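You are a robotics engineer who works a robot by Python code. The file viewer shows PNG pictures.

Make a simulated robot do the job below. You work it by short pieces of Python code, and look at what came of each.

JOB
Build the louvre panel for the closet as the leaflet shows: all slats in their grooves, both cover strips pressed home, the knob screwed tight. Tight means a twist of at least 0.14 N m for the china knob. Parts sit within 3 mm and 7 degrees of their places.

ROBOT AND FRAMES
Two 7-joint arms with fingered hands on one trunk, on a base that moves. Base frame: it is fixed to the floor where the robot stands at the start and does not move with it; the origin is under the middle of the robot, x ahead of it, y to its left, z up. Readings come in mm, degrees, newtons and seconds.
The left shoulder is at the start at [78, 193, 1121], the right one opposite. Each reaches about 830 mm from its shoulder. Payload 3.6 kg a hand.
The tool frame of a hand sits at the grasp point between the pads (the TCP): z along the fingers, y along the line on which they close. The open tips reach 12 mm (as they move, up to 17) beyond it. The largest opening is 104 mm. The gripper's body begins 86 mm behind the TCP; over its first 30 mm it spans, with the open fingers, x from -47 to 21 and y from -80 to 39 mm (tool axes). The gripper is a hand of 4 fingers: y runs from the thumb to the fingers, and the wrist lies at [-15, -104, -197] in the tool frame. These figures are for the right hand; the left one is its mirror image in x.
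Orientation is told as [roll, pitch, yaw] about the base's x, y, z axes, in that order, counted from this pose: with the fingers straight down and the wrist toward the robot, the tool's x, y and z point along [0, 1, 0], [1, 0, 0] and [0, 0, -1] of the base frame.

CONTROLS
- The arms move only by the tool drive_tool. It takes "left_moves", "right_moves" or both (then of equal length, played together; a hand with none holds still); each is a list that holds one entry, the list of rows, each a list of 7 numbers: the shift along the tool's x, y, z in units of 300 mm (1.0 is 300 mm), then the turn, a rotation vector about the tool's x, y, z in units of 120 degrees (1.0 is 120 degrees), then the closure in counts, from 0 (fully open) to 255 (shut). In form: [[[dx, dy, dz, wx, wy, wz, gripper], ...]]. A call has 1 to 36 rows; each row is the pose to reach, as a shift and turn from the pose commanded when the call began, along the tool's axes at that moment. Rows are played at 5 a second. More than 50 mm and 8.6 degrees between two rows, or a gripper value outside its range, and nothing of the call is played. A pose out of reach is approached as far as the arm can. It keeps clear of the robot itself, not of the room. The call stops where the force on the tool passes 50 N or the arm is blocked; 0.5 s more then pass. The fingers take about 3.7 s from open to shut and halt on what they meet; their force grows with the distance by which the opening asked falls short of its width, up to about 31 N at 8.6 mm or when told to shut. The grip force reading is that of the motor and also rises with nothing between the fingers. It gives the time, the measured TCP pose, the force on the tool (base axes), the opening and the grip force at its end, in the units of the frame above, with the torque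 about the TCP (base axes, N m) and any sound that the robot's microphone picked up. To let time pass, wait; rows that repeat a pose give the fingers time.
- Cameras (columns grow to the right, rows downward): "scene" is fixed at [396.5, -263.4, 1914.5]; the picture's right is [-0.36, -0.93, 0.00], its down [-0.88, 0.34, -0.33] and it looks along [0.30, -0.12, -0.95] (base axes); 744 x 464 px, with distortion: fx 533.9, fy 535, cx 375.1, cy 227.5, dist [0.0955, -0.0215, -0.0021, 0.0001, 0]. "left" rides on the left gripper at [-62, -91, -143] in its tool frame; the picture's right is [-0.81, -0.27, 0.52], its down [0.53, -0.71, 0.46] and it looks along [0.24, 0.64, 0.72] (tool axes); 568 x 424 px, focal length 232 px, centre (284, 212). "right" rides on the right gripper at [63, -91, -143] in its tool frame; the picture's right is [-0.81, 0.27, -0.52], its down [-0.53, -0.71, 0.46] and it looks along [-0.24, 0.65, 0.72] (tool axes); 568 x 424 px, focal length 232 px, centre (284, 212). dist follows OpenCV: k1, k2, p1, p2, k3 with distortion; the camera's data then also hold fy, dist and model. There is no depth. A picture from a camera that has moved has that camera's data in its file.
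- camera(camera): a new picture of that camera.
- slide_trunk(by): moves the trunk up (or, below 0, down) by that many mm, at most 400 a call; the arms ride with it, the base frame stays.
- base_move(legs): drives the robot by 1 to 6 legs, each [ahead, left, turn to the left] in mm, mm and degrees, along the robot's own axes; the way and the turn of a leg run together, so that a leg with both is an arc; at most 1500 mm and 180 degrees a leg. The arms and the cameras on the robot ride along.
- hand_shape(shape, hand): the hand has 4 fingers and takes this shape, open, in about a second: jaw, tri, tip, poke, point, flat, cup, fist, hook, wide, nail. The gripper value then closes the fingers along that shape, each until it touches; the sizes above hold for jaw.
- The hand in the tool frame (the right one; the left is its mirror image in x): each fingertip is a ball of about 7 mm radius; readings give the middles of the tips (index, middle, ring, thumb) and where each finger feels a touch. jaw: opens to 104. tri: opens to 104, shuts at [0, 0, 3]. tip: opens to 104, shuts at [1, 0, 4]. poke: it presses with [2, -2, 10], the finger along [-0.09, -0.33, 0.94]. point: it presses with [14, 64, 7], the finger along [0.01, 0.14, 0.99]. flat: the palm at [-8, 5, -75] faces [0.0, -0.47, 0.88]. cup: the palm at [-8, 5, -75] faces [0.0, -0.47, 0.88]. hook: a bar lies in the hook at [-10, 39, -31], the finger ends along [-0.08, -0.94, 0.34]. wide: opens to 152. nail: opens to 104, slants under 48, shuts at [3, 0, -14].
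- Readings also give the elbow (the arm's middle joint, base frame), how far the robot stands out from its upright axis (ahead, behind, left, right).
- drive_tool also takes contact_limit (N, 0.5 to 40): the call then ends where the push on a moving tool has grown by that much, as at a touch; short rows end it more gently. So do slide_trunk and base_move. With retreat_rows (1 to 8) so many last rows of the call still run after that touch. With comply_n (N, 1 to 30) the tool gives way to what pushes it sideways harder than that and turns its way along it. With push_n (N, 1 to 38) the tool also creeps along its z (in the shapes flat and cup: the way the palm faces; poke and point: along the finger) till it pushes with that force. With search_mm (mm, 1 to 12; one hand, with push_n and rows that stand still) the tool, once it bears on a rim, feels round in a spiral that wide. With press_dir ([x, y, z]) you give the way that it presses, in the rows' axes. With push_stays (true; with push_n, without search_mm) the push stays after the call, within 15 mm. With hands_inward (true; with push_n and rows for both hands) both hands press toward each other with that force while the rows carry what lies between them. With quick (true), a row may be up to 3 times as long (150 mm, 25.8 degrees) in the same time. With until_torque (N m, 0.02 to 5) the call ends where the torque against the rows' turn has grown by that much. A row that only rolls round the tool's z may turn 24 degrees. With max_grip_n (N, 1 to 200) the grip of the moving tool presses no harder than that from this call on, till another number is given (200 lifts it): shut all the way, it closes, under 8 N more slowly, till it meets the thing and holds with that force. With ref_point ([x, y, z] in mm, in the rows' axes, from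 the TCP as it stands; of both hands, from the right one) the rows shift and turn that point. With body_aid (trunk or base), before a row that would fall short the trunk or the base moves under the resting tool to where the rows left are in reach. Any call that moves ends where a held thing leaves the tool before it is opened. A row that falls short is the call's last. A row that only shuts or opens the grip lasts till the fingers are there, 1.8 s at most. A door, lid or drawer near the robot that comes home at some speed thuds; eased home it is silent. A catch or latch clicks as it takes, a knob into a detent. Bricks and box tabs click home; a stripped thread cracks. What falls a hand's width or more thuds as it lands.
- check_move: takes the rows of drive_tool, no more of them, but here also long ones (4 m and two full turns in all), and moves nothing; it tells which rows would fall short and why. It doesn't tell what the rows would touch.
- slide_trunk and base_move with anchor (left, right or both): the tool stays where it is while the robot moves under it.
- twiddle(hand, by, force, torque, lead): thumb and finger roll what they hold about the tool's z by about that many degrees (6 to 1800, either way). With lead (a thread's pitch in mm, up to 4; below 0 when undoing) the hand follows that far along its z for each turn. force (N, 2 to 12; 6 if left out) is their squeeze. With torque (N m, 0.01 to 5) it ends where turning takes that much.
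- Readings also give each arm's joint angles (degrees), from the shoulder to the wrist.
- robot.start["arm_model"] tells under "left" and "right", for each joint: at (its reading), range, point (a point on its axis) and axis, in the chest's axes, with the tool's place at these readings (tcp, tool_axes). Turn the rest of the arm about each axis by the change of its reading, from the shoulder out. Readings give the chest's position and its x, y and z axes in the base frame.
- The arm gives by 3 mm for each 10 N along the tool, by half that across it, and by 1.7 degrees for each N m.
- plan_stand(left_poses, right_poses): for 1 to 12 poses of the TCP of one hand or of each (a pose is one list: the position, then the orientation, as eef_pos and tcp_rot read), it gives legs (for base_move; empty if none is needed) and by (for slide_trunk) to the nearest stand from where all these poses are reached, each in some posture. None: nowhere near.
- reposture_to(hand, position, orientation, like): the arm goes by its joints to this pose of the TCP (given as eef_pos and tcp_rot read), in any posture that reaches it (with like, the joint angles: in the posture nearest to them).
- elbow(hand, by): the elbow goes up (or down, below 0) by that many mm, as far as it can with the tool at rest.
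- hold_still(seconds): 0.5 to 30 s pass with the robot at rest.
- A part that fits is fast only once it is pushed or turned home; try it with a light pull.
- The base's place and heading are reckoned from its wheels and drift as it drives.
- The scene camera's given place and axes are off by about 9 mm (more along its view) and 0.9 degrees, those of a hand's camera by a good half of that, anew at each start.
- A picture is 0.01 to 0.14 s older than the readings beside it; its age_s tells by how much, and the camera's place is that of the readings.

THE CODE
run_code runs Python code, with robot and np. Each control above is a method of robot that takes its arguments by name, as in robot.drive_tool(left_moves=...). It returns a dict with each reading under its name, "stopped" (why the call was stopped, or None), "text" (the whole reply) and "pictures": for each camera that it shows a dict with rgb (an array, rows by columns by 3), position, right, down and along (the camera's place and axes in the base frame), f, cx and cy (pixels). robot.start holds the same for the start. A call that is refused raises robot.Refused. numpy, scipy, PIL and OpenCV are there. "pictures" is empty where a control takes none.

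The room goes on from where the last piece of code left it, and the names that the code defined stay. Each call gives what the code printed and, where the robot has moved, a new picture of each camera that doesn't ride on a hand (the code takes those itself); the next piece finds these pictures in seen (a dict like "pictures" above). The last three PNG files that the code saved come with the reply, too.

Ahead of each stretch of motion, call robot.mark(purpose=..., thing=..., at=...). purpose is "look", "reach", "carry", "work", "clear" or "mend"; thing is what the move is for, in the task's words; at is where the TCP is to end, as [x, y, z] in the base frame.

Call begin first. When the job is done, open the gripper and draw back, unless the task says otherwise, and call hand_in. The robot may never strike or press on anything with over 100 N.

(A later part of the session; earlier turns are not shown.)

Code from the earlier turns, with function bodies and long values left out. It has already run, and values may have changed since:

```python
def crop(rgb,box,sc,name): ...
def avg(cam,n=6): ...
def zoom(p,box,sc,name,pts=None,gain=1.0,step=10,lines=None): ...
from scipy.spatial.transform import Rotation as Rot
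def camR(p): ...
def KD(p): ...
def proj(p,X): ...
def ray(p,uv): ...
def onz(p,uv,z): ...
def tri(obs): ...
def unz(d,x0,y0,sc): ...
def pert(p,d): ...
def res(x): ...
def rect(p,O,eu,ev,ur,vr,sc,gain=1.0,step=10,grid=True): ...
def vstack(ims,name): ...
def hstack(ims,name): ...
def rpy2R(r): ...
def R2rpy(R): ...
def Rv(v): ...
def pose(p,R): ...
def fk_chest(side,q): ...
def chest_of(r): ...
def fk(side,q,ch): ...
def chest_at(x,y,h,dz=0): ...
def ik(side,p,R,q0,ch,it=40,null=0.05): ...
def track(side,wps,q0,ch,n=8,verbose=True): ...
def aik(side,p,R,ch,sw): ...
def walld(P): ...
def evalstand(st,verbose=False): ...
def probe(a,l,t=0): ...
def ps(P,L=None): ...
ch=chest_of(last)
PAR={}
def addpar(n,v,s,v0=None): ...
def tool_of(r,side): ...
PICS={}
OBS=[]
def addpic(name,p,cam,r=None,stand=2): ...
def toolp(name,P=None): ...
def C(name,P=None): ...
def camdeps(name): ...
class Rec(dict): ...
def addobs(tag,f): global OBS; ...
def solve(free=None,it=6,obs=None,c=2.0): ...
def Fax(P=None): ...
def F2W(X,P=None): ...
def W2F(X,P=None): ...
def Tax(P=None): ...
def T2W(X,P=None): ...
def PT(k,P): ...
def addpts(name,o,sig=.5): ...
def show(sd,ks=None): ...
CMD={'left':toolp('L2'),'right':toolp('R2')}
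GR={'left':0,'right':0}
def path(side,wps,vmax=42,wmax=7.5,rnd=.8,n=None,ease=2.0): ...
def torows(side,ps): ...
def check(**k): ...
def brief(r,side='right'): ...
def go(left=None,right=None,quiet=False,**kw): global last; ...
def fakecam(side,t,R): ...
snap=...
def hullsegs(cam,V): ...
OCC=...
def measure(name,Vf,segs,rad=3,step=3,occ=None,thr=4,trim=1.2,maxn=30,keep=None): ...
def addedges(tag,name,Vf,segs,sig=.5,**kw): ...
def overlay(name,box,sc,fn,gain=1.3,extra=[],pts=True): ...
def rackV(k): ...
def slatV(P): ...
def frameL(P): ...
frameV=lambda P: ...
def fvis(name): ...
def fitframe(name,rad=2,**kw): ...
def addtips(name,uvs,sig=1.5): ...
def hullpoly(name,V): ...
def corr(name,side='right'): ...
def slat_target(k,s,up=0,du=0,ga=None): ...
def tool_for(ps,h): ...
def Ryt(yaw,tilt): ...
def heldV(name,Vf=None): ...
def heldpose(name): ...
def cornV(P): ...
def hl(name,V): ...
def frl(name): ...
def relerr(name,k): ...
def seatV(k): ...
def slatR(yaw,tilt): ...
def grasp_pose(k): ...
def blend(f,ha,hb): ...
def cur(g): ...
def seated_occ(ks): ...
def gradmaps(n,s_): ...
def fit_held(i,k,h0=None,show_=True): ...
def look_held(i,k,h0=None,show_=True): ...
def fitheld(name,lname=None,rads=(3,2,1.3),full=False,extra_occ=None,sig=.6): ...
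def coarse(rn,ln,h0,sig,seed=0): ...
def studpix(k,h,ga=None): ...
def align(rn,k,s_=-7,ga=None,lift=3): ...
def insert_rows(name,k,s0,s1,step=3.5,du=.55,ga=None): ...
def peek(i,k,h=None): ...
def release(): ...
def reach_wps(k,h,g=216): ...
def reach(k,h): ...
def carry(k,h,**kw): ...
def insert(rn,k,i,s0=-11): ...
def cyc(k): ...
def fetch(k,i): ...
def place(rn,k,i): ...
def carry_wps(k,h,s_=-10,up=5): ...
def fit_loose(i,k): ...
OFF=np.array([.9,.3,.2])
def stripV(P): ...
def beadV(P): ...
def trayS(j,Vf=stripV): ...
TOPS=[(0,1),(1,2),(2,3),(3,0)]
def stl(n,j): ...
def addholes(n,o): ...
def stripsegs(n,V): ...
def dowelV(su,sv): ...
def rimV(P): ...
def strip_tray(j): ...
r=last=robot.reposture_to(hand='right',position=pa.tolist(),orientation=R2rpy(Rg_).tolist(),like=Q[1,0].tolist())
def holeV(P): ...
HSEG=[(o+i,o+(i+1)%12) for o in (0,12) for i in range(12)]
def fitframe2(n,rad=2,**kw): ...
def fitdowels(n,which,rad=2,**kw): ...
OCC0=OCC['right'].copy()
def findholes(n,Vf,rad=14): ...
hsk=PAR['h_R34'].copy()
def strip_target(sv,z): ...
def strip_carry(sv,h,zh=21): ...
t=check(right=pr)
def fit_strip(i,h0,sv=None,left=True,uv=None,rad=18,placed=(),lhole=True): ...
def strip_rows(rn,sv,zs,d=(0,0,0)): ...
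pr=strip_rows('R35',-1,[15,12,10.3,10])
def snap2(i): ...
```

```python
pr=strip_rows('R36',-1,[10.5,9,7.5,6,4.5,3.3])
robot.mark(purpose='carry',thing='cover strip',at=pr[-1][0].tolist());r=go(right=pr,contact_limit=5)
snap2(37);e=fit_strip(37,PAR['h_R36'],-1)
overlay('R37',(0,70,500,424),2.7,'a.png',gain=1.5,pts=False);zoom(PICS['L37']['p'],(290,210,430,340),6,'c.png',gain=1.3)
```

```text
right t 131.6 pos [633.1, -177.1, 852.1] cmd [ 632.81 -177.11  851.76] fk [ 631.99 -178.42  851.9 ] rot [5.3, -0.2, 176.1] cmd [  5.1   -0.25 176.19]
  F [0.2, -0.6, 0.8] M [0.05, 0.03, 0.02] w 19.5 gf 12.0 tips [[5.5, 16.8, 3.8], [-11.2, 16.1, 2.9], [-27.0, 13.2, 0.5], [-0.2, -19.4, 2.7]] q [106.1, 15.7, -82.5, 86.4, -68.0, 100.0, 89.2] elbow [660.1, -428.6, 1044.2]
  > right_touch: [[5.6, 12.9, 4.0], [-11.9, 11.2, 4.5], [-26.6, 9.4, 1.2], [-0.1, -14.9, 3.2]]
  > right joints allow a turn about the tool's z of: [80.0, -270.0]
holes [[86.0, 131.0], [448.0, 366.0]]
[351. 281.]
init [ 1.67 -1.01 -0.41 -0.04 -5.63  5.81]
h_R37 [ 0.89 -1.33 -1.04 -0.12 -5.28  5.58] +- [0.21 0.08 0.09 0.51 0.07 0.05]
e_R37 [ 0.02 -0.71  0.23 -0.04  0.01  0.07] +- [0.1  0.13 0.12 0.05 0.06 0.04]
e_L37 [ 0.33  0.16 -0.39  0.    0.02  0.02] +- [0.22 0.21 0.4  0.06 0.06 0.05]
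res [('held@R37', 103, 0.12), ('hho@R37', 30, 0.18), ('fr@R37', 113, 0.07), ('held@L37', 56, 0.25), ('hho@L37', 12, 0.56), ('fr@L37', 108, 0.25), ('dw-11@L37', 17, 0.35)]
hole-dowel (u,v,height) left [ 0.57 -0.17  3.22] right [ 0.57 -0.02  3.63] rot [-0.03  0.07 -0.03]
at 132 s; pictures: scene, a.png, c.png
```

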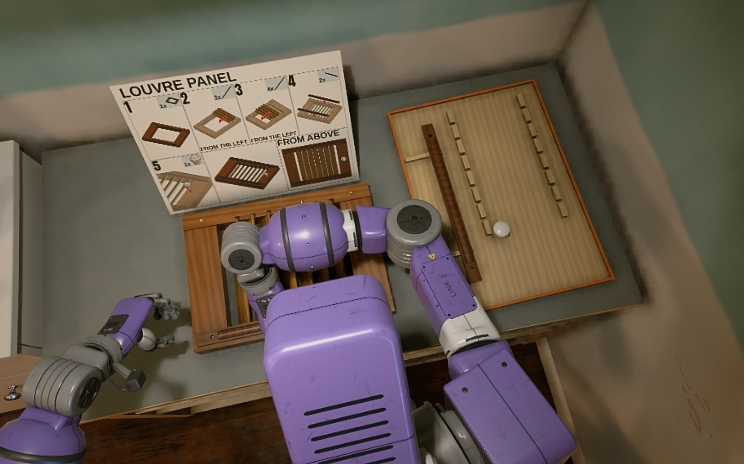

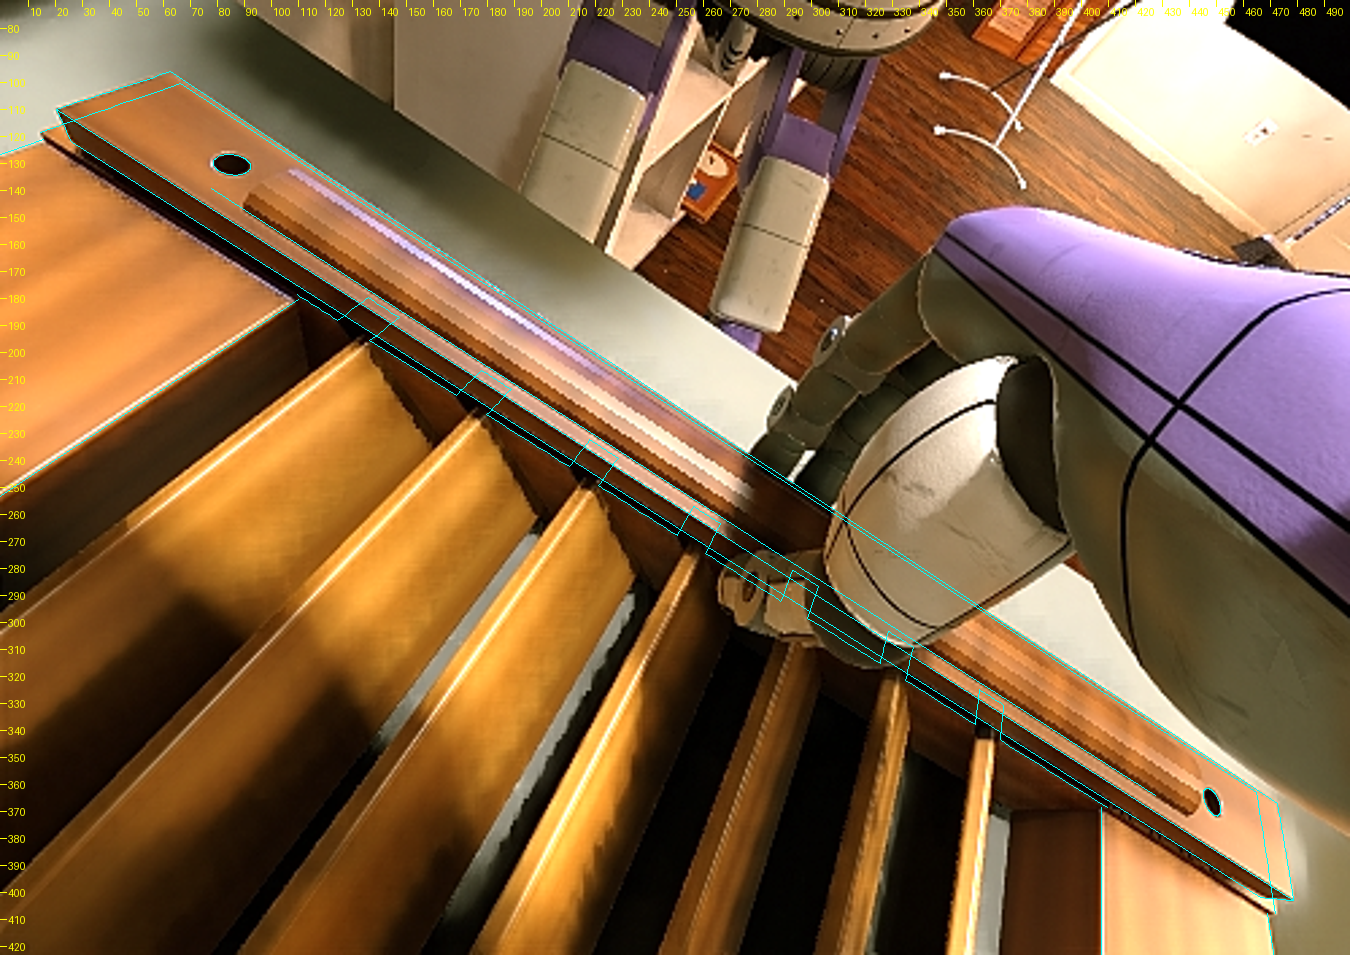

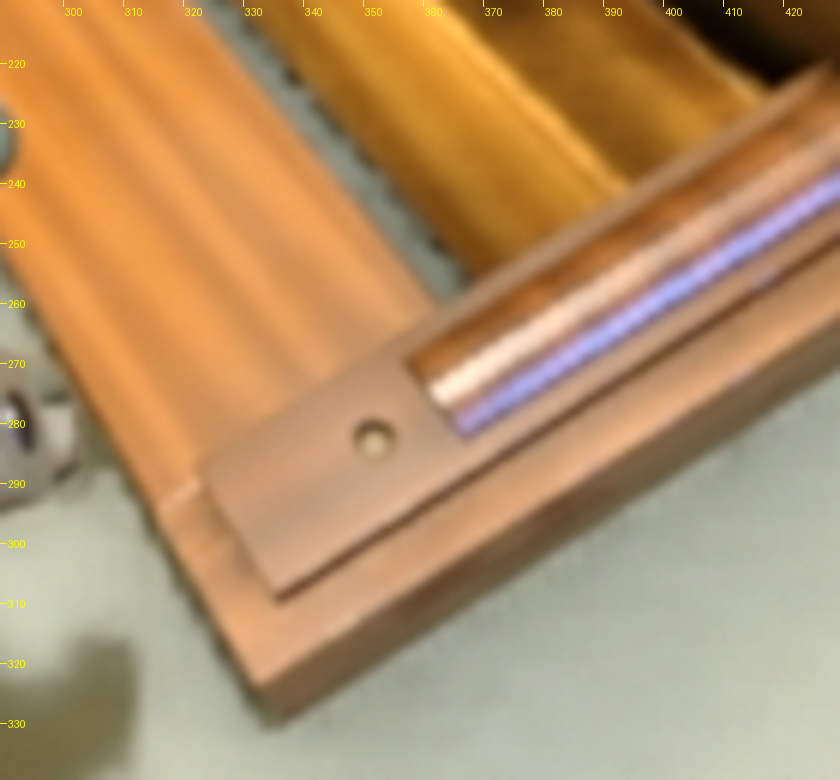

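```python
p0,R0_=CMD['right']
def press_pose(side,sv,z):
    if side=='left': return F2W([-163,sv*124,z])-[1,0,.5],rpy2R([0,0,PAR['F'][3]])@Rv([0,2,0])
    if sv<0: return F2W([167,sv*124,z]),rpy2R([0,0,PAR['F'][3]+180])@Rv([0,-5,0])
    return F2W([163,sv*124,z]),rpy2R([0,0,PAR['F'][3]])@Rv([0,-2,0])
for s_,sx in (('right',1),('left',-1)):
    p,R=press_pose(s_,-1,21);print(s_,W2F(p+(np.array([[6,7,4],[-11,7,4],[-27,8,0],[0,-8,3]])*[sx,1,1])@R.T).round(1).tolist())
pR,RR=press_pose('right',-1,29);pL,RL=press_pose('left',-1,29)
pr=path('right',[(p0+[0,0,32],R0_,172,.5),(pR+[0,0,16],RR,250),(pR,RR,255,.4)],n=12,vmax=30);pl=path('left',[(pL+[0,0,22],RL,250),(pL,RL,255,.5)],n=12)
print(check(left=pl+[(pL-[0,0,18],RL,255)],right=pr+[(pR-[0,0,18],RR,255)]))
```

```text
right [[172.6, -131.0, 16.5], [155.7, -131.0, 18.0], [140.1, -132.0, 23.4], [166.7, -116.0, 18.0]]
left [[-157.0, -118.0, 16.3], [-174.0, -118.0, 16.9], [-189.8, -117.0, 21.4], [-162.9, -133.0, 17.5]]
every row is in reach
left fingertips at the last pose, as now bent (base frame): [[678.0, -27.0, 846.0], [681.0, -10.0, 848.0], [685.0, 5.0, 852.0], [641.0, -15.0, 848.0]]
right fingertips at the last pose, as now bent (base frame): [[589.0, -347.0, 847.0], [593.0, -330.0, 849.0], [598.0, -315.0, 853.0], [627.0, -347.0, 848.0]]
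at 132 s; pictures: scene
```

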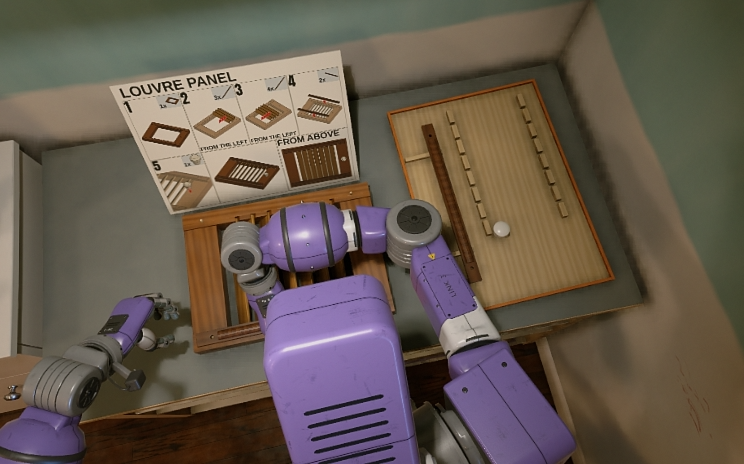

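```python
def press_pose(side,sv,z):
    if side=='left': return F2W([-164,sv*124+.7,z])-[1,0,.5],rpy2R([0,0,PAR['F'][3]])
    if sv<0: return F2W([169,sv*124,z]),rpy2R([0,0,PAR['F'][3]+180])@Rv([0,-4,0])
    return F2W([164,sv*124,z])-[.8,0,0],rpy2R([0,0,PAR['F'][3]])
pR,RR=press_pose('right',-1,28);pL,RL=press_pose('left',-1,28)
robot.mark(purpose='clear',thing='cover strip',at=p0.tolist())
r=go(right=[(p0,R0_,195),(p0+[0,0,1],R0_,180),(p0+[0,0,2.5],R0_,170)])
assert r['right_width']>28
pr=path('right',[(p0+[0,0,32],R0_,172,.5),(pR+[0,0,16],RR,250),(pR,RR,255,.4)],n=12,vmax=30);pl=path('left',[(pL+[0,0,22],RL,250),(pL,RL,255,.5)],n=12)
robot.mark(purpose='reach',thing='cover strip',at=pR.tolist())
r=go(left=pl,right=pr,max_grip_n=12)
snap2(38)
for sv in (1,-1): addpar('cs%d'%sv,[0,0,0,0,0],[.3,.3,.3,4,4])
def placedV(sv,Vf=stripV):
    def f(P):
        du,vl,vr,zl,zr=P['cs%d'%sv];V=Vf(P)*[-1,1,-1];w=(V[:,0]+160)/320
        return F2W(V+np.c_[np.full(len(V),du),sv*P['dw'][1]+vl+(vr-vl)*w,P['Cd'][2]+zl+(zr-zl)*w],P)
    return f
zoom(PICS['R38']['p'],(100,130,568,424),2.6,'a.png',gain=1.5,step=20,lines=hl('R38',placedV(-1)(PAR)[:8]));zoom(PICS['L38']['p'],(150,0,568,380),2.8,'b.png',gain=1.2,step=20,lines=hl('L38',placedV(-1)(PAR)[:8]))
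```

```text
right t 132.9 pos [632.8, -177.8, 854.5] cmd [ 632.81 -177.11  854.26] fk [ 631.93 -178.66  854.09] rot [5.3, -0.1, 176.1] cmd [  5.1   -0.25 176.19]
  F [0.8, -1.1, 0.3] M [-0.01, -0.01, 0.01] w 34.0 gf 0.0 tips [[6.1, 25.6, 3.7], [-10.9, 23.8, 3.7], [-27.4, 24.9, 0.6], [-0.2, -26.2, 2.5]] q [106.3, 15.7, -82.4, 86.5, -67.8, 100.2, 89.4] elbow [658.7, -429.5, 1043.2]
  > right joints allow a turn about the tool's z of: [80.0, -270.0]
left t 135.8 pos [660.3, -17.1, 868.4] cmd [660.75 -17.41 867.83] fk [659.89 -17.58 866.96] rot [0.0, -0.1, -9.7] cmd [ 0.    0.   -9.38]
  F [0.5, -0.4, 0.5] M [0.02, 0.03, 0.02] w 0.1 gf 2.4 tips [[-7.4, 4.7, 4.4], [11.4, 4.4, 4.1], [27.2, 4.3, -0.1], [-0.1, -5.3, 3.6]] q [99.3, 65.4, -78.1, 135.0, -131.8, 67.1, -125.2] elbow [386.5, 247.6, 1067.2]
  > left joints allow a turn about the tool's z of: [30.0, -310.0]
  > right joints allow a turn about the tool's z of: [90.0, -120.0]
right t 135.8 pos [606.5, -347.1, 868.4] cmd [ 606.79 -345.85  868.33] fk [ 605.73 -347.63  867.75] rot [-3.8, -0.1, 170.7] cmd [ -4.     0.   170.62]
  F [0.1, 1.1, 0.3] M [0.0, 0.0, -0.04] w 0.0 gf 3.0 tips [[6.9, 2.7, 4.0], [-11.3, 2.4, 2.7], [-27.4, 3.2, 1.1], [0.1, -4.7, 1.5]] q [99.7, 54.0, -74.1, 117.0, -64.8, 96.0, 82.3] elbow [588.8, -625.2, 1051.6]
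  > left joints allow a turn about the tool's z of: [30.0, -310.0]
  > right joints allow a turn about the tool's z of: [90.0, -120.0]
at 136 s; pictures: scene, a.png, b.png
```

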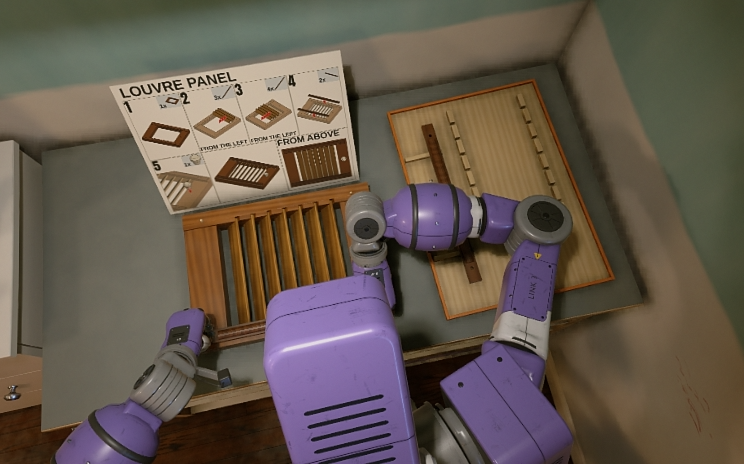

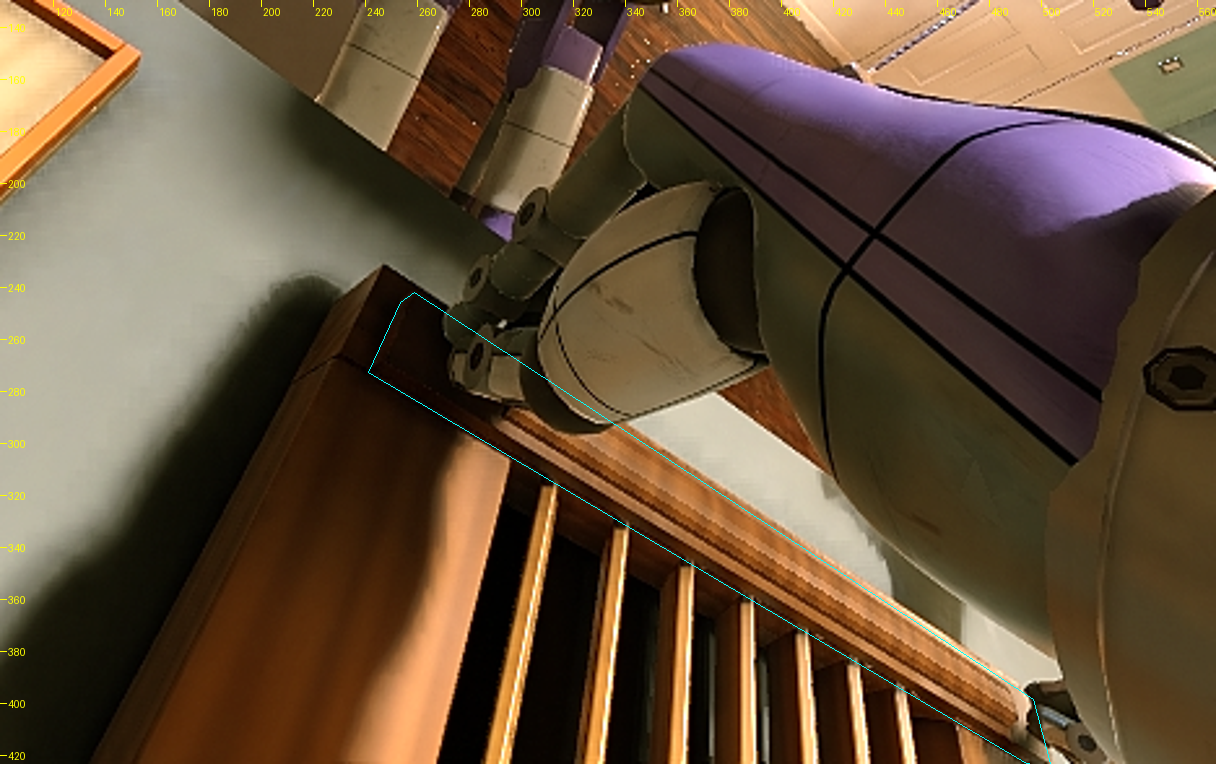

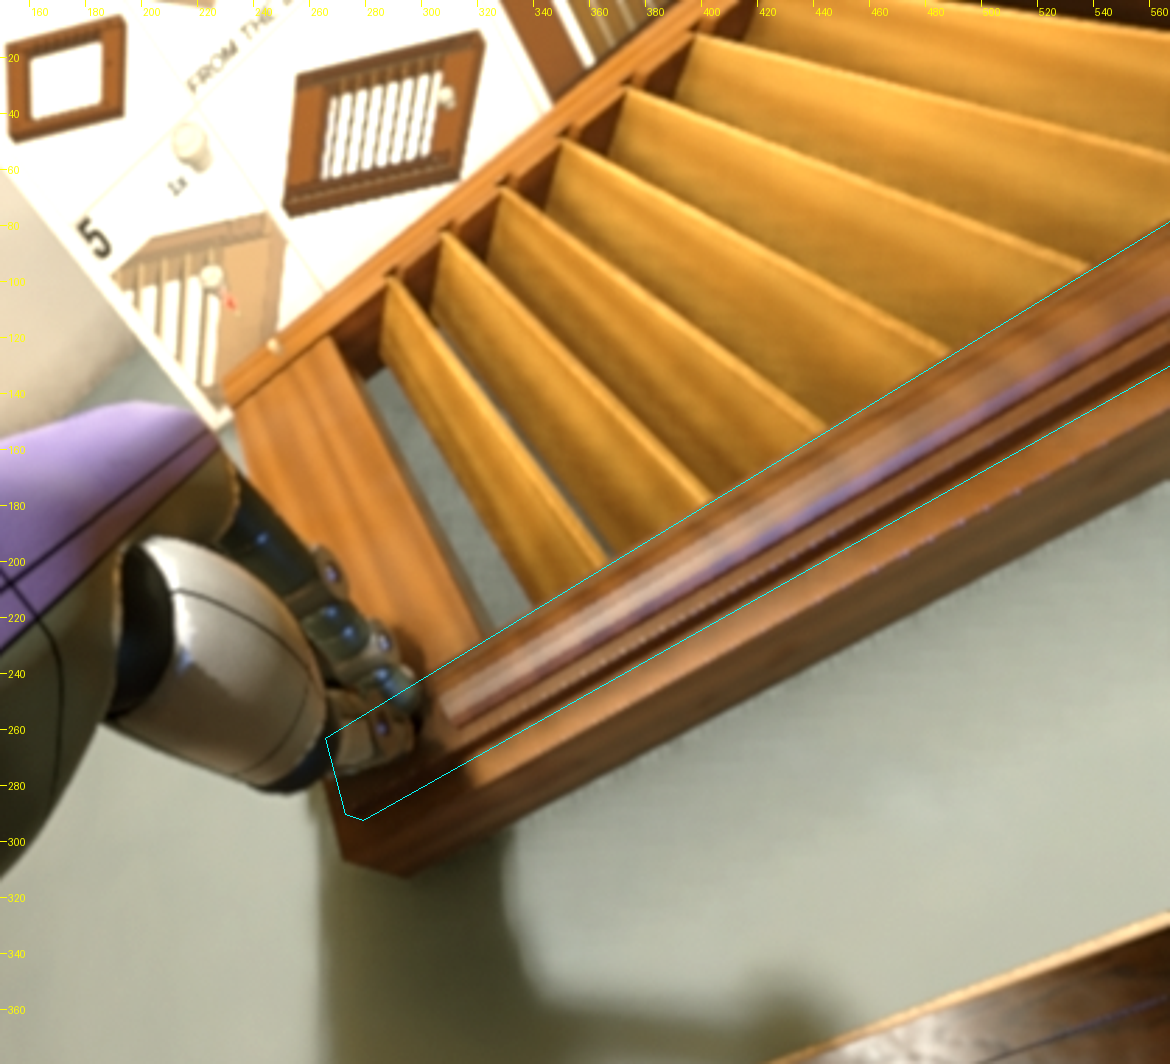

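```python
OCC['right']=OCC0
def fit_placed(sv,names,rads=(2.5,1.8,1.3)):
    Vf=placedV(sv);OBS[:]=[o for o in OBS if not o['tag'].startswith(('pl%d'%sv,'plh%d'%sv))]
    for rd in rads:
        for n in names:
            V=Vf(PAR);bd=hullpoly(n,placedV(sv,beadV)(PAR))
            addedges('pl%d'%sv,n,Vf,TOPS,rad=rd,occ=[bd],maxn=30,step=2,sig=.8)
            addedges('plh%d'%sv,n,placedV(sv,holeV),HSEG,rad=rd,trim=.05,sig=.8,thr=10)
            fitframe2(n,min(rd,2),sig=.9,occ=[hullpoly(n,np.r_[placedV(s_)(PAR),placedV(s_,beadV)(PAR)]) for s_ in PLACED])
        sd=solve(['cs%d'%sv]+['e_'+n for n in names if n[0]!='S'],it=4)
    show(sd)
PLACED=[-1];PAR['cs-1'][3:]=2.5;fit_placed(-1,['R38','L38'])
robot.mark(purpose='work',thing='cover strip',at=(pR-[0,0,7]).tolist())
r=go(left=[(pL-[0,0,2],RL,255)]*12,right=[(pR-[0,0,2],RR,255)]*12,push_n=30)
snap2(39);PAR['cs-1'][3:]=1;fit_placed(-1,['R39','L39'])
zoom(PICS['R39']['p'],(200,200,568,424),3.4,'a.png',gain=1.8,step=20,lines=hl('R39',placedV(-1)(PAR)[:8]));zoom(PICS['L39']['p'],(230,60,568,330),3.4,'b.png',gain=1.4,step=20,lines=hl('L39',placedV(-1)(PAR)[:8]))
```

```text
cs-1 [ 0.25 -0.26 -0.24  1.73  1.81] +- [0.2  0.21 0.22 0.36 0.48]
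e_R38 [ 0.08  0.27 -0.3  -0.01  0.01 -0.04] +- [0.32 0.19 0.34 0.05 0.06 0.05]
e_L38 [ 0.26 -0.19 -0.26  0.01  0.02  0.03] +- [0.19 0.2  0.31 0.05 0.05 0.05]
left t 138.3 pos [661.6, -18.2, 861.1] cmd [661.6 -18.2 861.1] fk [662.23 -18.74 858.89] rot [0.0, -0.9, -9.8] cmd [ 0.  -0.9 -9.8]
  F [-5.0, 2.3, 30.5] M [-0.07, 0.24, 0.0] w 0.1 gf 11.7 tips [[-7.2, 3.0, 3.3], [10.5, 2.8, 3.0], [27.2, 4.3, -0.1], [0.7, -4.4, 1.7]] q [97.8, 65.1, -78.4, 134.5, -134.0, 65.9, -124.9] elbow [383.6, 246.5, 1064.2]
  > left_mean force: [-4.94, 2.12, 26.57]
  > left_touch: [-, -, -, [-1.0, -5.9, 9.9]]
  > right_mean force: [-2.72, -2.34, 26.26]
  > right_touch: [[9.2, 1.3, 8.6], -, -, -]
  > left joints allow a turn about the tool's z of: [30.0, -320.0]
  > right joints allow a turn about the tool's z of: [90.0, -130.0]
  > heard: snap
right t 138.3 pos [603.5, -344.8, 860.4] cmd [ 603.5 -344.8  860.4] fk [ 604.47 -346.05  858.42] rot [-3.5, -0.2, 170.7] cmd [ -3.5  -0.2 170.7]
  F [-4.4, -2.2, 29.1] M [-0.27, 0.15, -0.01] w 0.0 gf 11.7 tips [[5.8, 1.0, 2.7], [-11.3, 2.4, 2.7], [-27.4, 3.2, 1.1], [-0.2, -4.6, 2.1]] q [98.6, 53.4, -74.6, 116.4, -65.8, 95.6, 82.1] elbow [590.9, -623.7, 1047.3]
  > left_mean force: [-4.94, 2.12, 26.57]
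  > left_touch: [-, -, -, [-1.0, -5.9, 9.9]]
  > right_mean force: [-2.72, -2.34, 26.26]
  > right_touch: [[9.2, 1.3, 8.6], -, -, -]
  > left joints allow a turn about the tool's z of: [30.0, -320.0]
  > right joints allow a turn about the tool's z of: [90.0, -130.0]
  > heard: snap
cs-1 [-0.11 -0.4  -0.31  1.06 -0.04] +- [0.21 0.21 0.21 0.39 0.46]
e_R39 [-1.42 -0.52 -0.46 -0.04  0.    0.04] +- [0.3  0.21 0.35 0.06 0.06 0.05]
e_L39 [-0.2   0.73 -0.35  0.02  0.04  0.01] +- [0.19 0.2  0.31 0.05 0.05 0.05]
at 138 s; pictures: scene, a.png, b.png
```

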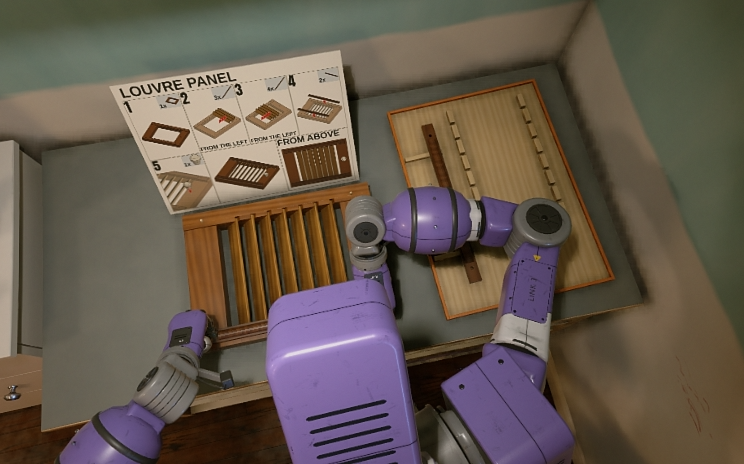

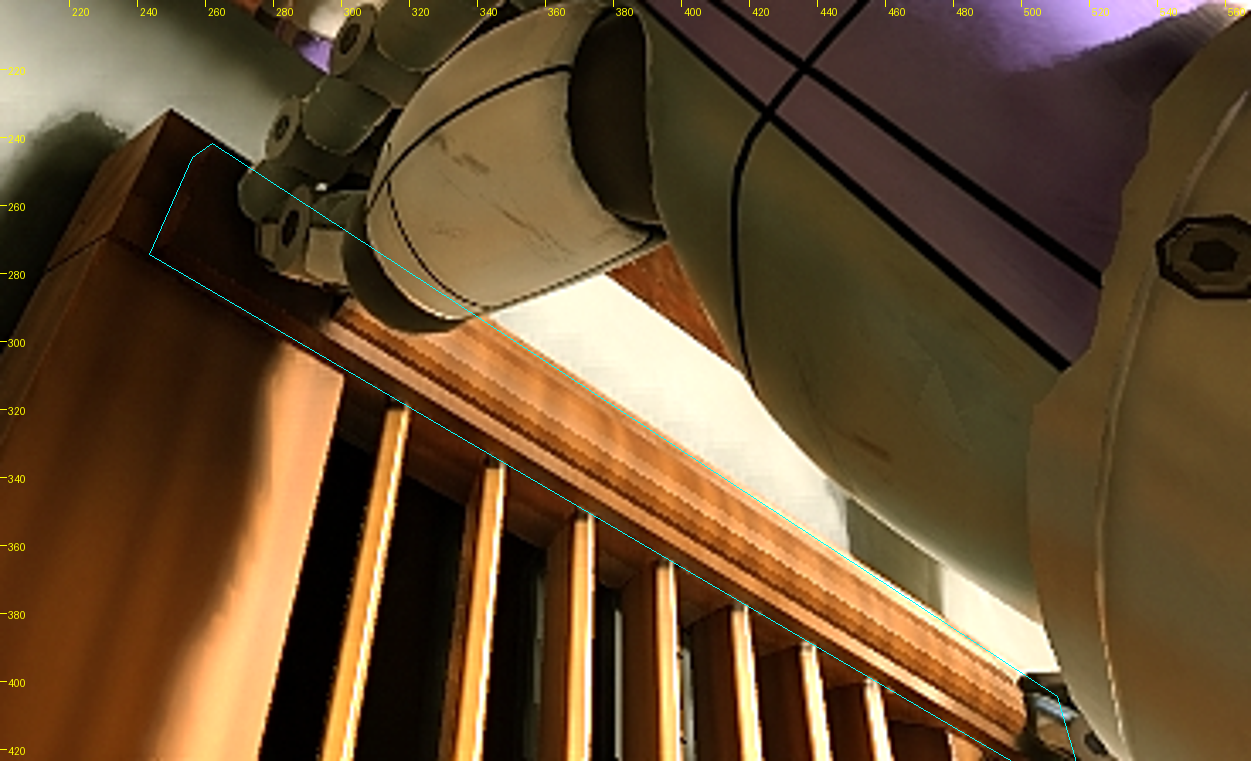

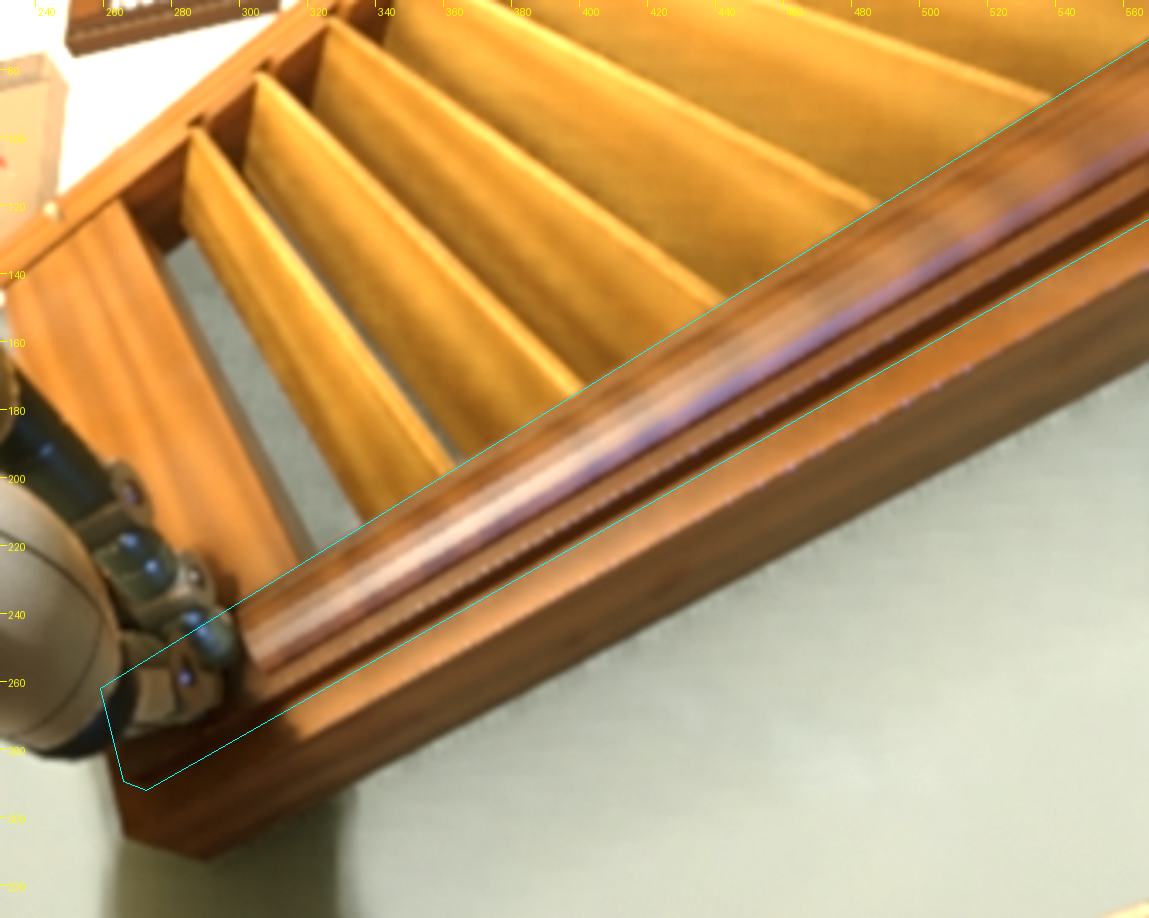

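```python
def sync(side,r=None): CMD[side]=tool_of(r or last,side)
def pull_pose(side,sv,z):
    if side=='left': return F2W([-152,sv*124+.5,z]),rpy2R([0,0,PAR['F'][3]])@Rv([0,4,-4]).T
    return F2W([152,sv*124+.5*sv,z]),strip_target(sv,0)[1]@Rv([0,-4,4]).T
robot.mark(purpose='work',thing='cover strip',at=pull_pose('right',-1,12)[0].tolist())
def unload():
    mv={s_:[(CMD[s_][0]+[0,0,z],CMD[s_][1],g) for z,g in ((5,255),(11,255),(16,240),(18,215))] for s_ in ('left','right')}
    r=go(**mv);sync('left');sync('right');return r
r=unload()
print(W2F(CMD['left'][0]),W2F(CMD['right'][0]))
snap2(40);PAR['cs-1'][3:]=.5;fit_placed(-1,['R40','L40'])
```

```text
left t 139.6 pos [662.3, -18.1, 864.9] cmd [661.6 -18.2 879.1] fk [660.58 -18.68 864.25] rot [-0.1, -0.1, -9.7] cmd [ 0.  -0.9 -9.8]
  F [-0.1, -0.5, 0.6] M [0.02, -0.01, 0.0] w 13.8 gf 0.1 tips [[-6.5, 14.9, 4.1], [11.4, 15.5, 3.8], [27.1, 16.1, -0.3], [0.1, -15.4, 2.9]] q [98.5, 65.1, -77.8, 134.8, -132.4, 67.0, -125.2] elbow [387.7, 246.0, 1066.2]
  > left joints allow a turn about the tool's z of: [30.0, -310.0]
  > right joints allow a turn about the tool's z of: [90.0, -130.0]
right t 139.6 pos [606.8, -345.8, 867.4] cmd [ 603.5 -344.8  878.4] fk [ 605.54 -345.96  866.09] rot [-3.8, 0.1, 170.6] cmd [ -3.5  -0.2 170.7]
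  F [-0.1, -0.6, 0.6] M [0.01, 0.04, 0.0] w 15.7 gf 0.1 tips [[6.6, 15.2, 3.1], [-11.1, 15.3, 4.1], [-27.7, 14.9, -0.4], [-0.4, -15.2, 3.2]] q [99.3, 53.7, -73.9, 117.0, -65.2, 95.9, 82.5] elbow [592.1, -625.4, 1051.9]
  > left joints allow a turn about the tool's z of: [30.0, -310.0]
  > right joints allow a turn about the tool's z of: [90.0, -130.0]
[-163.41 -122.65   24.57] [ 168.95 -124.     27.07]
cs-1 [-0.03 -0.32 -0.13  0.44  0.1 ] +- [0.24 0.21 0.22 0.36 0.52]
e_R40 [-0.88 -0.2  -0.24 -0.02  0.01 -0.03] +- [0.32 0.19 0.34 0.05 0.06 0.05]
e_L40 [0.04 0.57 0.13 0.01 0.   0.04] +- [0.19 0.2  0.31 0.05 0.05 0.05]
at 140 s; pictures: scene
```

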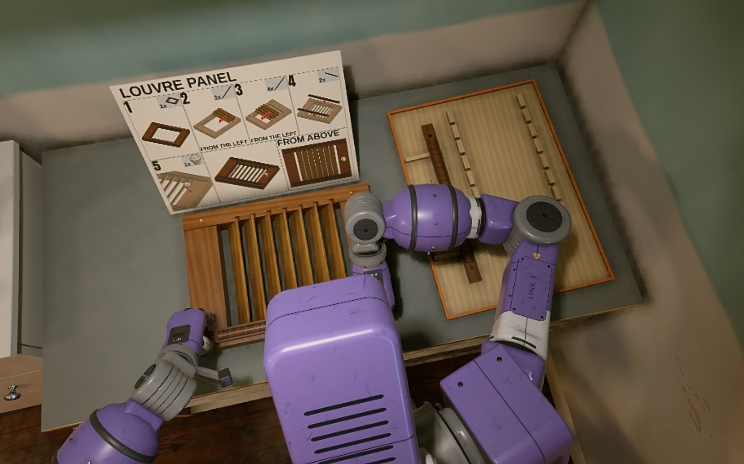

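```python
def pulltest(sv,i):
    mv={}
    for s_ in ('left','right'):
        p,R=pull_pose(s_,sv,12.6);p0,R0_=CMD[s_];w=Rot.from_matrix(R@R0_.T).as_rotvec()
        mv[s_]=[(np.r_[p0[:2]+(p-p0)[:2]*f,p0[2]+(p[2]-p0[2])*fz],Rot.from_rotvec(w*f).as_matrix()@R0_,g) for f,fz,g in ((.1,0,185),(.4,0,168),(.8,.05,168),(1,.35,168),(1,.75,168),(1,1,168))]
    r=go(**mv,contact_limit=6,quiet=True);print(r['stopped'],r['left_contact_force'],r['right_contact_force'],W2F(r['left_eef_pos']),W2F(r['right_eef_pos']))
    assert max(W2F(r[s_+'_eef_pos'])[2] for s_ in mv)<15
    r=go(**{s_:[(*CMD[s_],255)]*2 for s_ in mv},max_grip_n=12)
    r=go(**{s_:[(CMD[s_][0]+[0,0,z],CMD[s_][1],255) for z in (.5,1,1.5,2,2.5)] for s_ in mv},contact_limit=2.5)
    snap2(i);fit_placed(sv,['R%d'%i,'L%d'%i]);return r
r=pulltest(-1,41)
zoom(PICS['R41']['p'],(200,200,568,424),3,'a.png',gain=1.8,step=20,lines=hl('R41',placedV(-1)(PAR)[:8]));zoom(PICS['L41']['p'],(230,60,568,330),3,'b.png',gain=1.4,step=20,lines=hl('L41',placedV(-1)(PAR)[:8]))
```

```text
None [0.0, -0.2, -1.1] [0.2, -1.4, -0.2] [-152.02 -124.72   11.77] [ 151.84 -125.3    10.87]
left t 143.0 pos [659.6, -29.4, 853.8] cmd [659.6  -29.22 852.93] fk [658.15 -29.34 852.31] rot [-3.8, 0.0, -13.0] cmd [ -4.    -0.14 -13.38]
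  F [2.0, 0.2, 0.4] M [0.0, 0.0, -0.08] w 21.0 gf 11.9 tips [[-6.0, 17.9, 4.3], [10.8, 16.2, 4.5], [29.0, 16.1, 1.6], [0.2, -18.6, 3.0]] q [96.4, 65.8, -78.0, 133.1, -130.1, 60.6, -128.5] elbow [380.1, 247.3, 1059.6]
  > left_mean force: [0.77, 0.1, 0.46]
  > left_touch: [[-7.6, 12.9, 4.6], [11.1, 11.1, 4.3], [26.8, 11.5, 1.6], [-0.3, -13.1, 4.1]]
  > right_mean force: [-0.6, 0.09, 0.39]
  > right_touch: [[6.0, 11.6, 3.3], [-9.5, 10.4, 3.1], [-28.0, 9.7, 0.8], [-0.3, -14.0, 2.7]]
  > left joints allow a turn about the tool's z of: [20.0, -320.0]
  > right joints allow a turn about the tool's z of: [90.0, -140.0]
right t 143.0 pos [608.1, -328.8, 851.4] cmd [ 609.07 -328.99  852.93] fk [ 607.29 -329.13  851.15] rot [3.7, -0.2, 174.7] cmd [  4.    -0.14 174.62]
  F [-1.6, -0.2, 0.6] M [-0.05, 0.01, 0.08] w 23.5 gf 12.6 tips [[6.0, 17.7, 3.8], [-11.4, 16.5, 2.7], [-28.3, 14.9, -0.1], [0.2, -19.8, 1.7]] q [100.5, 44.6, -77.9, 111.9, -67.9, 100.8, 86.6] elbow [614.7, -580.1, 1045.0]
  > left_mean force: [0.77, 0.1, 0.46]
  > left_touch: [[-7.6, 12.9, 4.6], [11.1, 11.1, 4.3], [26.8, 11.5, 1.6], [-0.3, -13.1, 4.1]]
  > right_mean force: [-0.6, 0.09, 0.39]
  > right_touch: [[6.0, 11.6, 3.3], [-9.5, 10.4, 3.1], [-28.0, 9.7, 0.8], [-0.3, -14.0, 2.7]]
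  > left joints allow a turn about the tool's z of: [20.0, -320.0]
  > right joints allow a turn about the tool's z of: [90.0, -140.0]
left t 144.6 pos [659.6, -29.6, 854.0] cmd [659.6 -29.6 854. ] fk [658.02 -29.64 852.73] rot [-4.0, 0.1, -13.0] cmd [ -4.    0.1 -13. ]
  F [0.0, 0.7, -1.5] M [0.03, 0.0, -0.08] w 20.1 gf 12.5 tips [[-6.0, 17.9, 4.3], [10.8, 16.2, 4.5], [26.6, 15.9, 0.3], [0.2, -18.6, 3.0]] q [96.4, 65.8, -77.9, 133.1, -129.9, 60.6, -128.6] elbow [380.1, 247.3, 1059.6]
  > left_touch: [[-5.9, 13.2, 4.3], [11.5, 12.9, 3.4], [26.9, 10.7, 1.8], [-0.2, -12.3, 4.3]]
  > right_touch: [[6.0, 11.8, 3.9], [-9.5, 10.2, 2.8], [-28.1, 10.2, 1.6], [-0.2, -13.9, 3.3]]
  > left joints allow a turn about the tool's z of: [20.0, -320.0]
  > right joints allow a turn about the tool's z of: [90.0, -140.0]
  > stopped in row 5 (right hand): the force on the tool changed by as much as was asked; the commanded pose now lies on the row's line, as far along as the tool got
right t 144.6 pos [608.2, -329.0, 851.7] cmd [ 608.2 -329.   851.7] fk [ 606.9  -329.07  851.26] rot [3.7, -0.1, 174.7] cmd [  3.7  -0.1 174.7]
  F [-0.5, 0.3, 0.0] M [0.03, -0.02, 0.07] w 23.4 gf 11.6 tips [[6.0, 17.7, 3.8], [-11.1, 17.0, 2.9], [-28.3, 15.2, 0.8], [0.2, -19.8, 1.7]] q [100.5, 44.6, -77.9, 112.0, -67.9, 100.8, 86.6] elbow [614.7, -580.1, 1045.0]
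  > left_touch: [[-5.9, 13.2, 4.3], [11.5, 12.9, 3.4], [26.9, 10.7, 1.8], [-0.2, -12.3, 4.3]]
  > right_touch: [[6.0, 11.8, 3.9], [-9.5, 10.2, 2.8], [-28.1, 10.2, 1.6], [-0.2, -13.9, 3.3]]
  > left joints allow a turn about the tool's z of: [20.0, -320.0]
  > right joints allow a turn about the tool's z of: [90.0, -140.0]
  > stopped in row 5 (right hand): the force on the tool changed by as much as was asked; the commanded pose now lies on the row's line, as far along as the tool got
cs-1 [-0.29 -0.38 -0.03 -0.16  0.79] +- [0.15 0.23 0.22 0.51 0.47]
e_R41 [-0.41 -0.23 -0.68 -0.01 -0.    0.  ] +- [0.36 0.13 0.33 0.06 0.06 0.05]
e_L41 [-0.24  0.74 -0.05 -0.    0.08  0.01] +- [0.18 0.2  0.27 0.05 0.04 0.05]
at 145 s; pictures: scene, a.png, b.png
```

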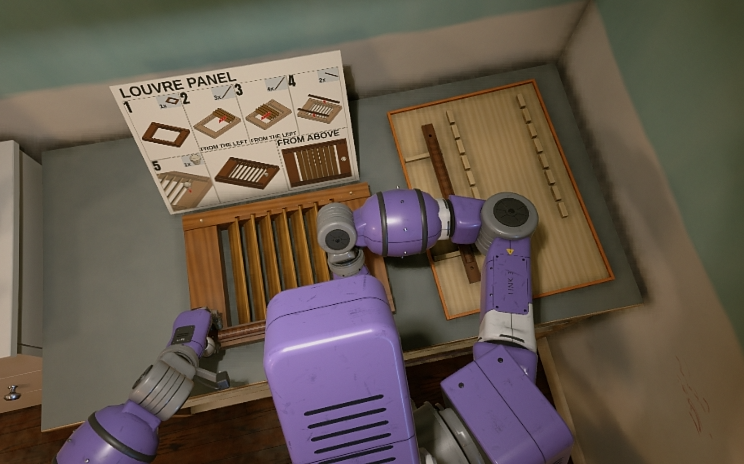

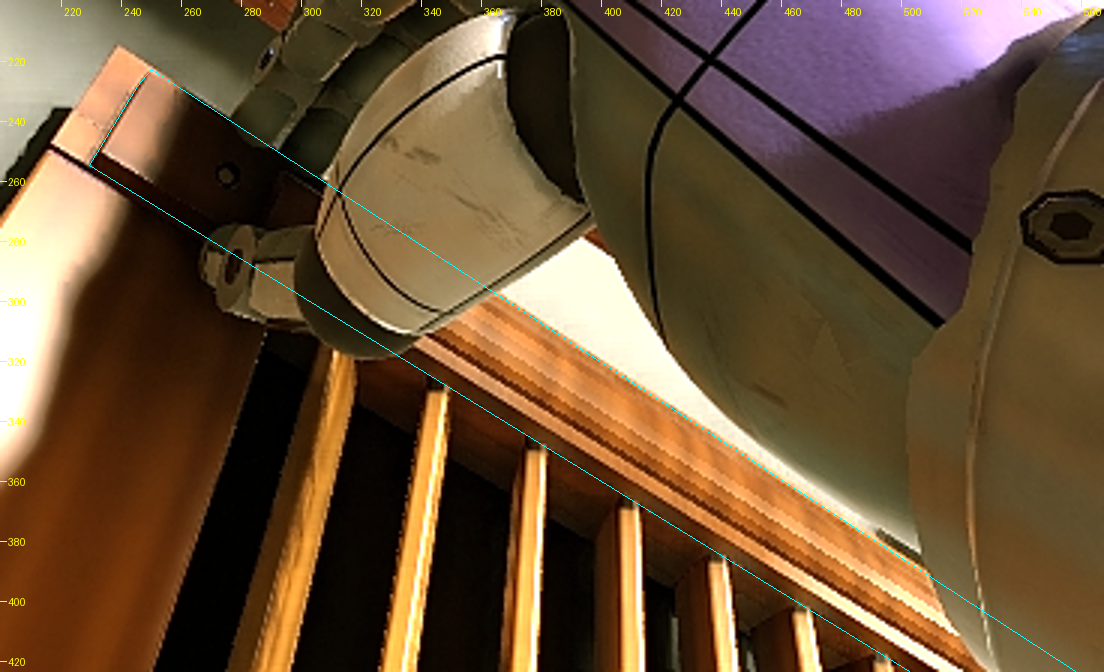

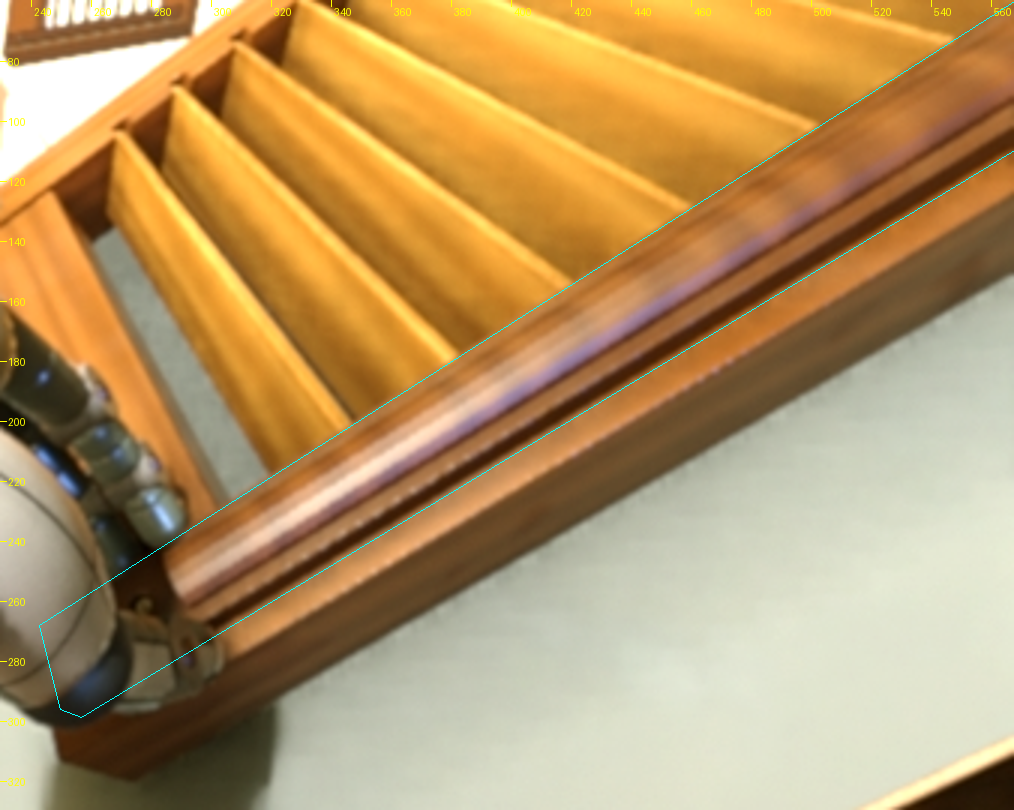

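```python
def strip_tray(j,flip=False): c=PAR['C%d'%j];return np.array([c[0],c[1],PAR['Cz'][0]]),rpy2R([0,0,c[2]+(-90 if flip else 90)])
hs=np.array([0,-1.1,-1.2,0,-4.5,5.5])
pg,Rg_=tool_for(strip_tray(2,True),hs);pf,Rf_=tool_for(strip_target(1,3),hs)
p0,R0_=CMD['right']
def mixR(Ra,Rb,f): return Rot.from_rotvec(Rot.from_matrix(Rb@Ra.T).as_rotvec()*f).as_matrix()@Ra
seq=[(p0+[0,0,40],R0_),((p0+pg)/2*[1,1,0]+[0,0,895],mixR(R0_,Rg_,.5)),(pg+[0,0,50],Rg_),(pg,Rg_),(pg+[0,0,60],Rg_),(F2W([280,20,50]),mixR(Rg_,Rf_,.3)),(F2W([150,30,50]),mixR(Rg_,Rf_,.66)),(F2W([40,85,50]),mixR(Rg_,Rf_,.95)),(pf,Rf_),press_pose('right',1,30),press_pose('right',1,10)]
for p,R in seq:
    Q,M,El,d=aik('right',p,R,ch,[85,100,115]);print(np.round(W2F(p)),np.round(R2rpy(R)),np.round(Q[1]).astype(int).tolist())
print(check(right=[(p,R,200) for p,R in seq]))
```

```text
[ 152. -125.   51.] [  4.  -0. 175.] [[111, 46, -84, 113, -60, 99, 87], [128, 45, -105, 113, -53, 88, 80], [143, 40, -124, 113, -44, 78, 72]]
[262. -26.  55.] [   4.    0. -138.] [[111, 52, -82, 108, -82, 127, 31], [130, 51, -106, 108, -75, 114, 28], [145, 46, -127, 108, -68, 102, 24]]
[372.  74.  34.] [  4.  -0. -91.] [[98, 68, -71, 110, -127, 116, -43], [130, 68, -110, 110, -116, 105, -36], [152, 61, -140, 110, -108, 94, -31]]
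[372.  74. -16.] [  4.  -0. -91.] [[88, 66, -68, 108, -132, 112, -42], [117, 67, -104, 108, -122, 102, -34], [141, 61, -134, 108, -113, 91, -28]]
[372.  74.  44.] [  4.  -0. -91.] [[100, 68, -72, 110, -126, 117, -43], [132, 68, -111, 110, -115, 106, -36], [155, 61, -140, 110, -106, 94, -32]]
[280.  20.  50.] [  4.  -0. -65.] [[104, 65, -77, 130, -127, 117, -47], [134, 64, -112, 130, -119, 105, -38], [155, 56, -138, 130, -113, 93, -32]]
[150.  30.  50.] [  4.  -0. -34.] [[110, 50, -84, 126, -133, 106, -64], [130, 49, -107, 126, -125, 95, -55], [146, 43, -126, 126, -120, 84, -48]]
[40. 85. 50.] [ 4. -0. -8.] [[113, 37, -85, 107, -134, 86, -90], [127, 36, -104, 107, -127, 76, -82], [140, 32, -120, 107, -121, 66, -75]]
[ -0. 125.  11.] [ 4. -0. -4.] [[110, 30, -87, 91, -136, 76, -98], [122, 29, -104, 91, -128, 67, -90], [132, 25, -119, 91, -122, 58, -83]]
[164. 123.  30.] [ 0.  0. -9.] [[106, 54, -81, 109, -135, 80, -104], [126, 54, -106, 109, -129, 71, -95], [143, 48, -129, 109, -124, 61, -87]]
[164. 123.  10.] [ 0.  0. -9.] [[104, 54, -81, 108, -137, 79, -103], [123, 53, -106, 108, -132, 70, -94], [140, 48, -128, 108, -127, 60, -85]]
right hand would fall short: row 9, 10 (row 9: joint 6 at its end (1 is at the shoulder); short by 48.0 mm and 239.0 degrees; another posture of the arm reaches the last pose; with body_aid the robot looks for a place from which the rows are in reach)
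right fingertips at the last pose, as now bent (base frame): [[870.0, -377.0, 847.0], [867.0, -394.0, 848.0], [862.0, -410.0, 850.0], [832.0, -377.0, 849.0]]
at 145 s; pictures: scene
```

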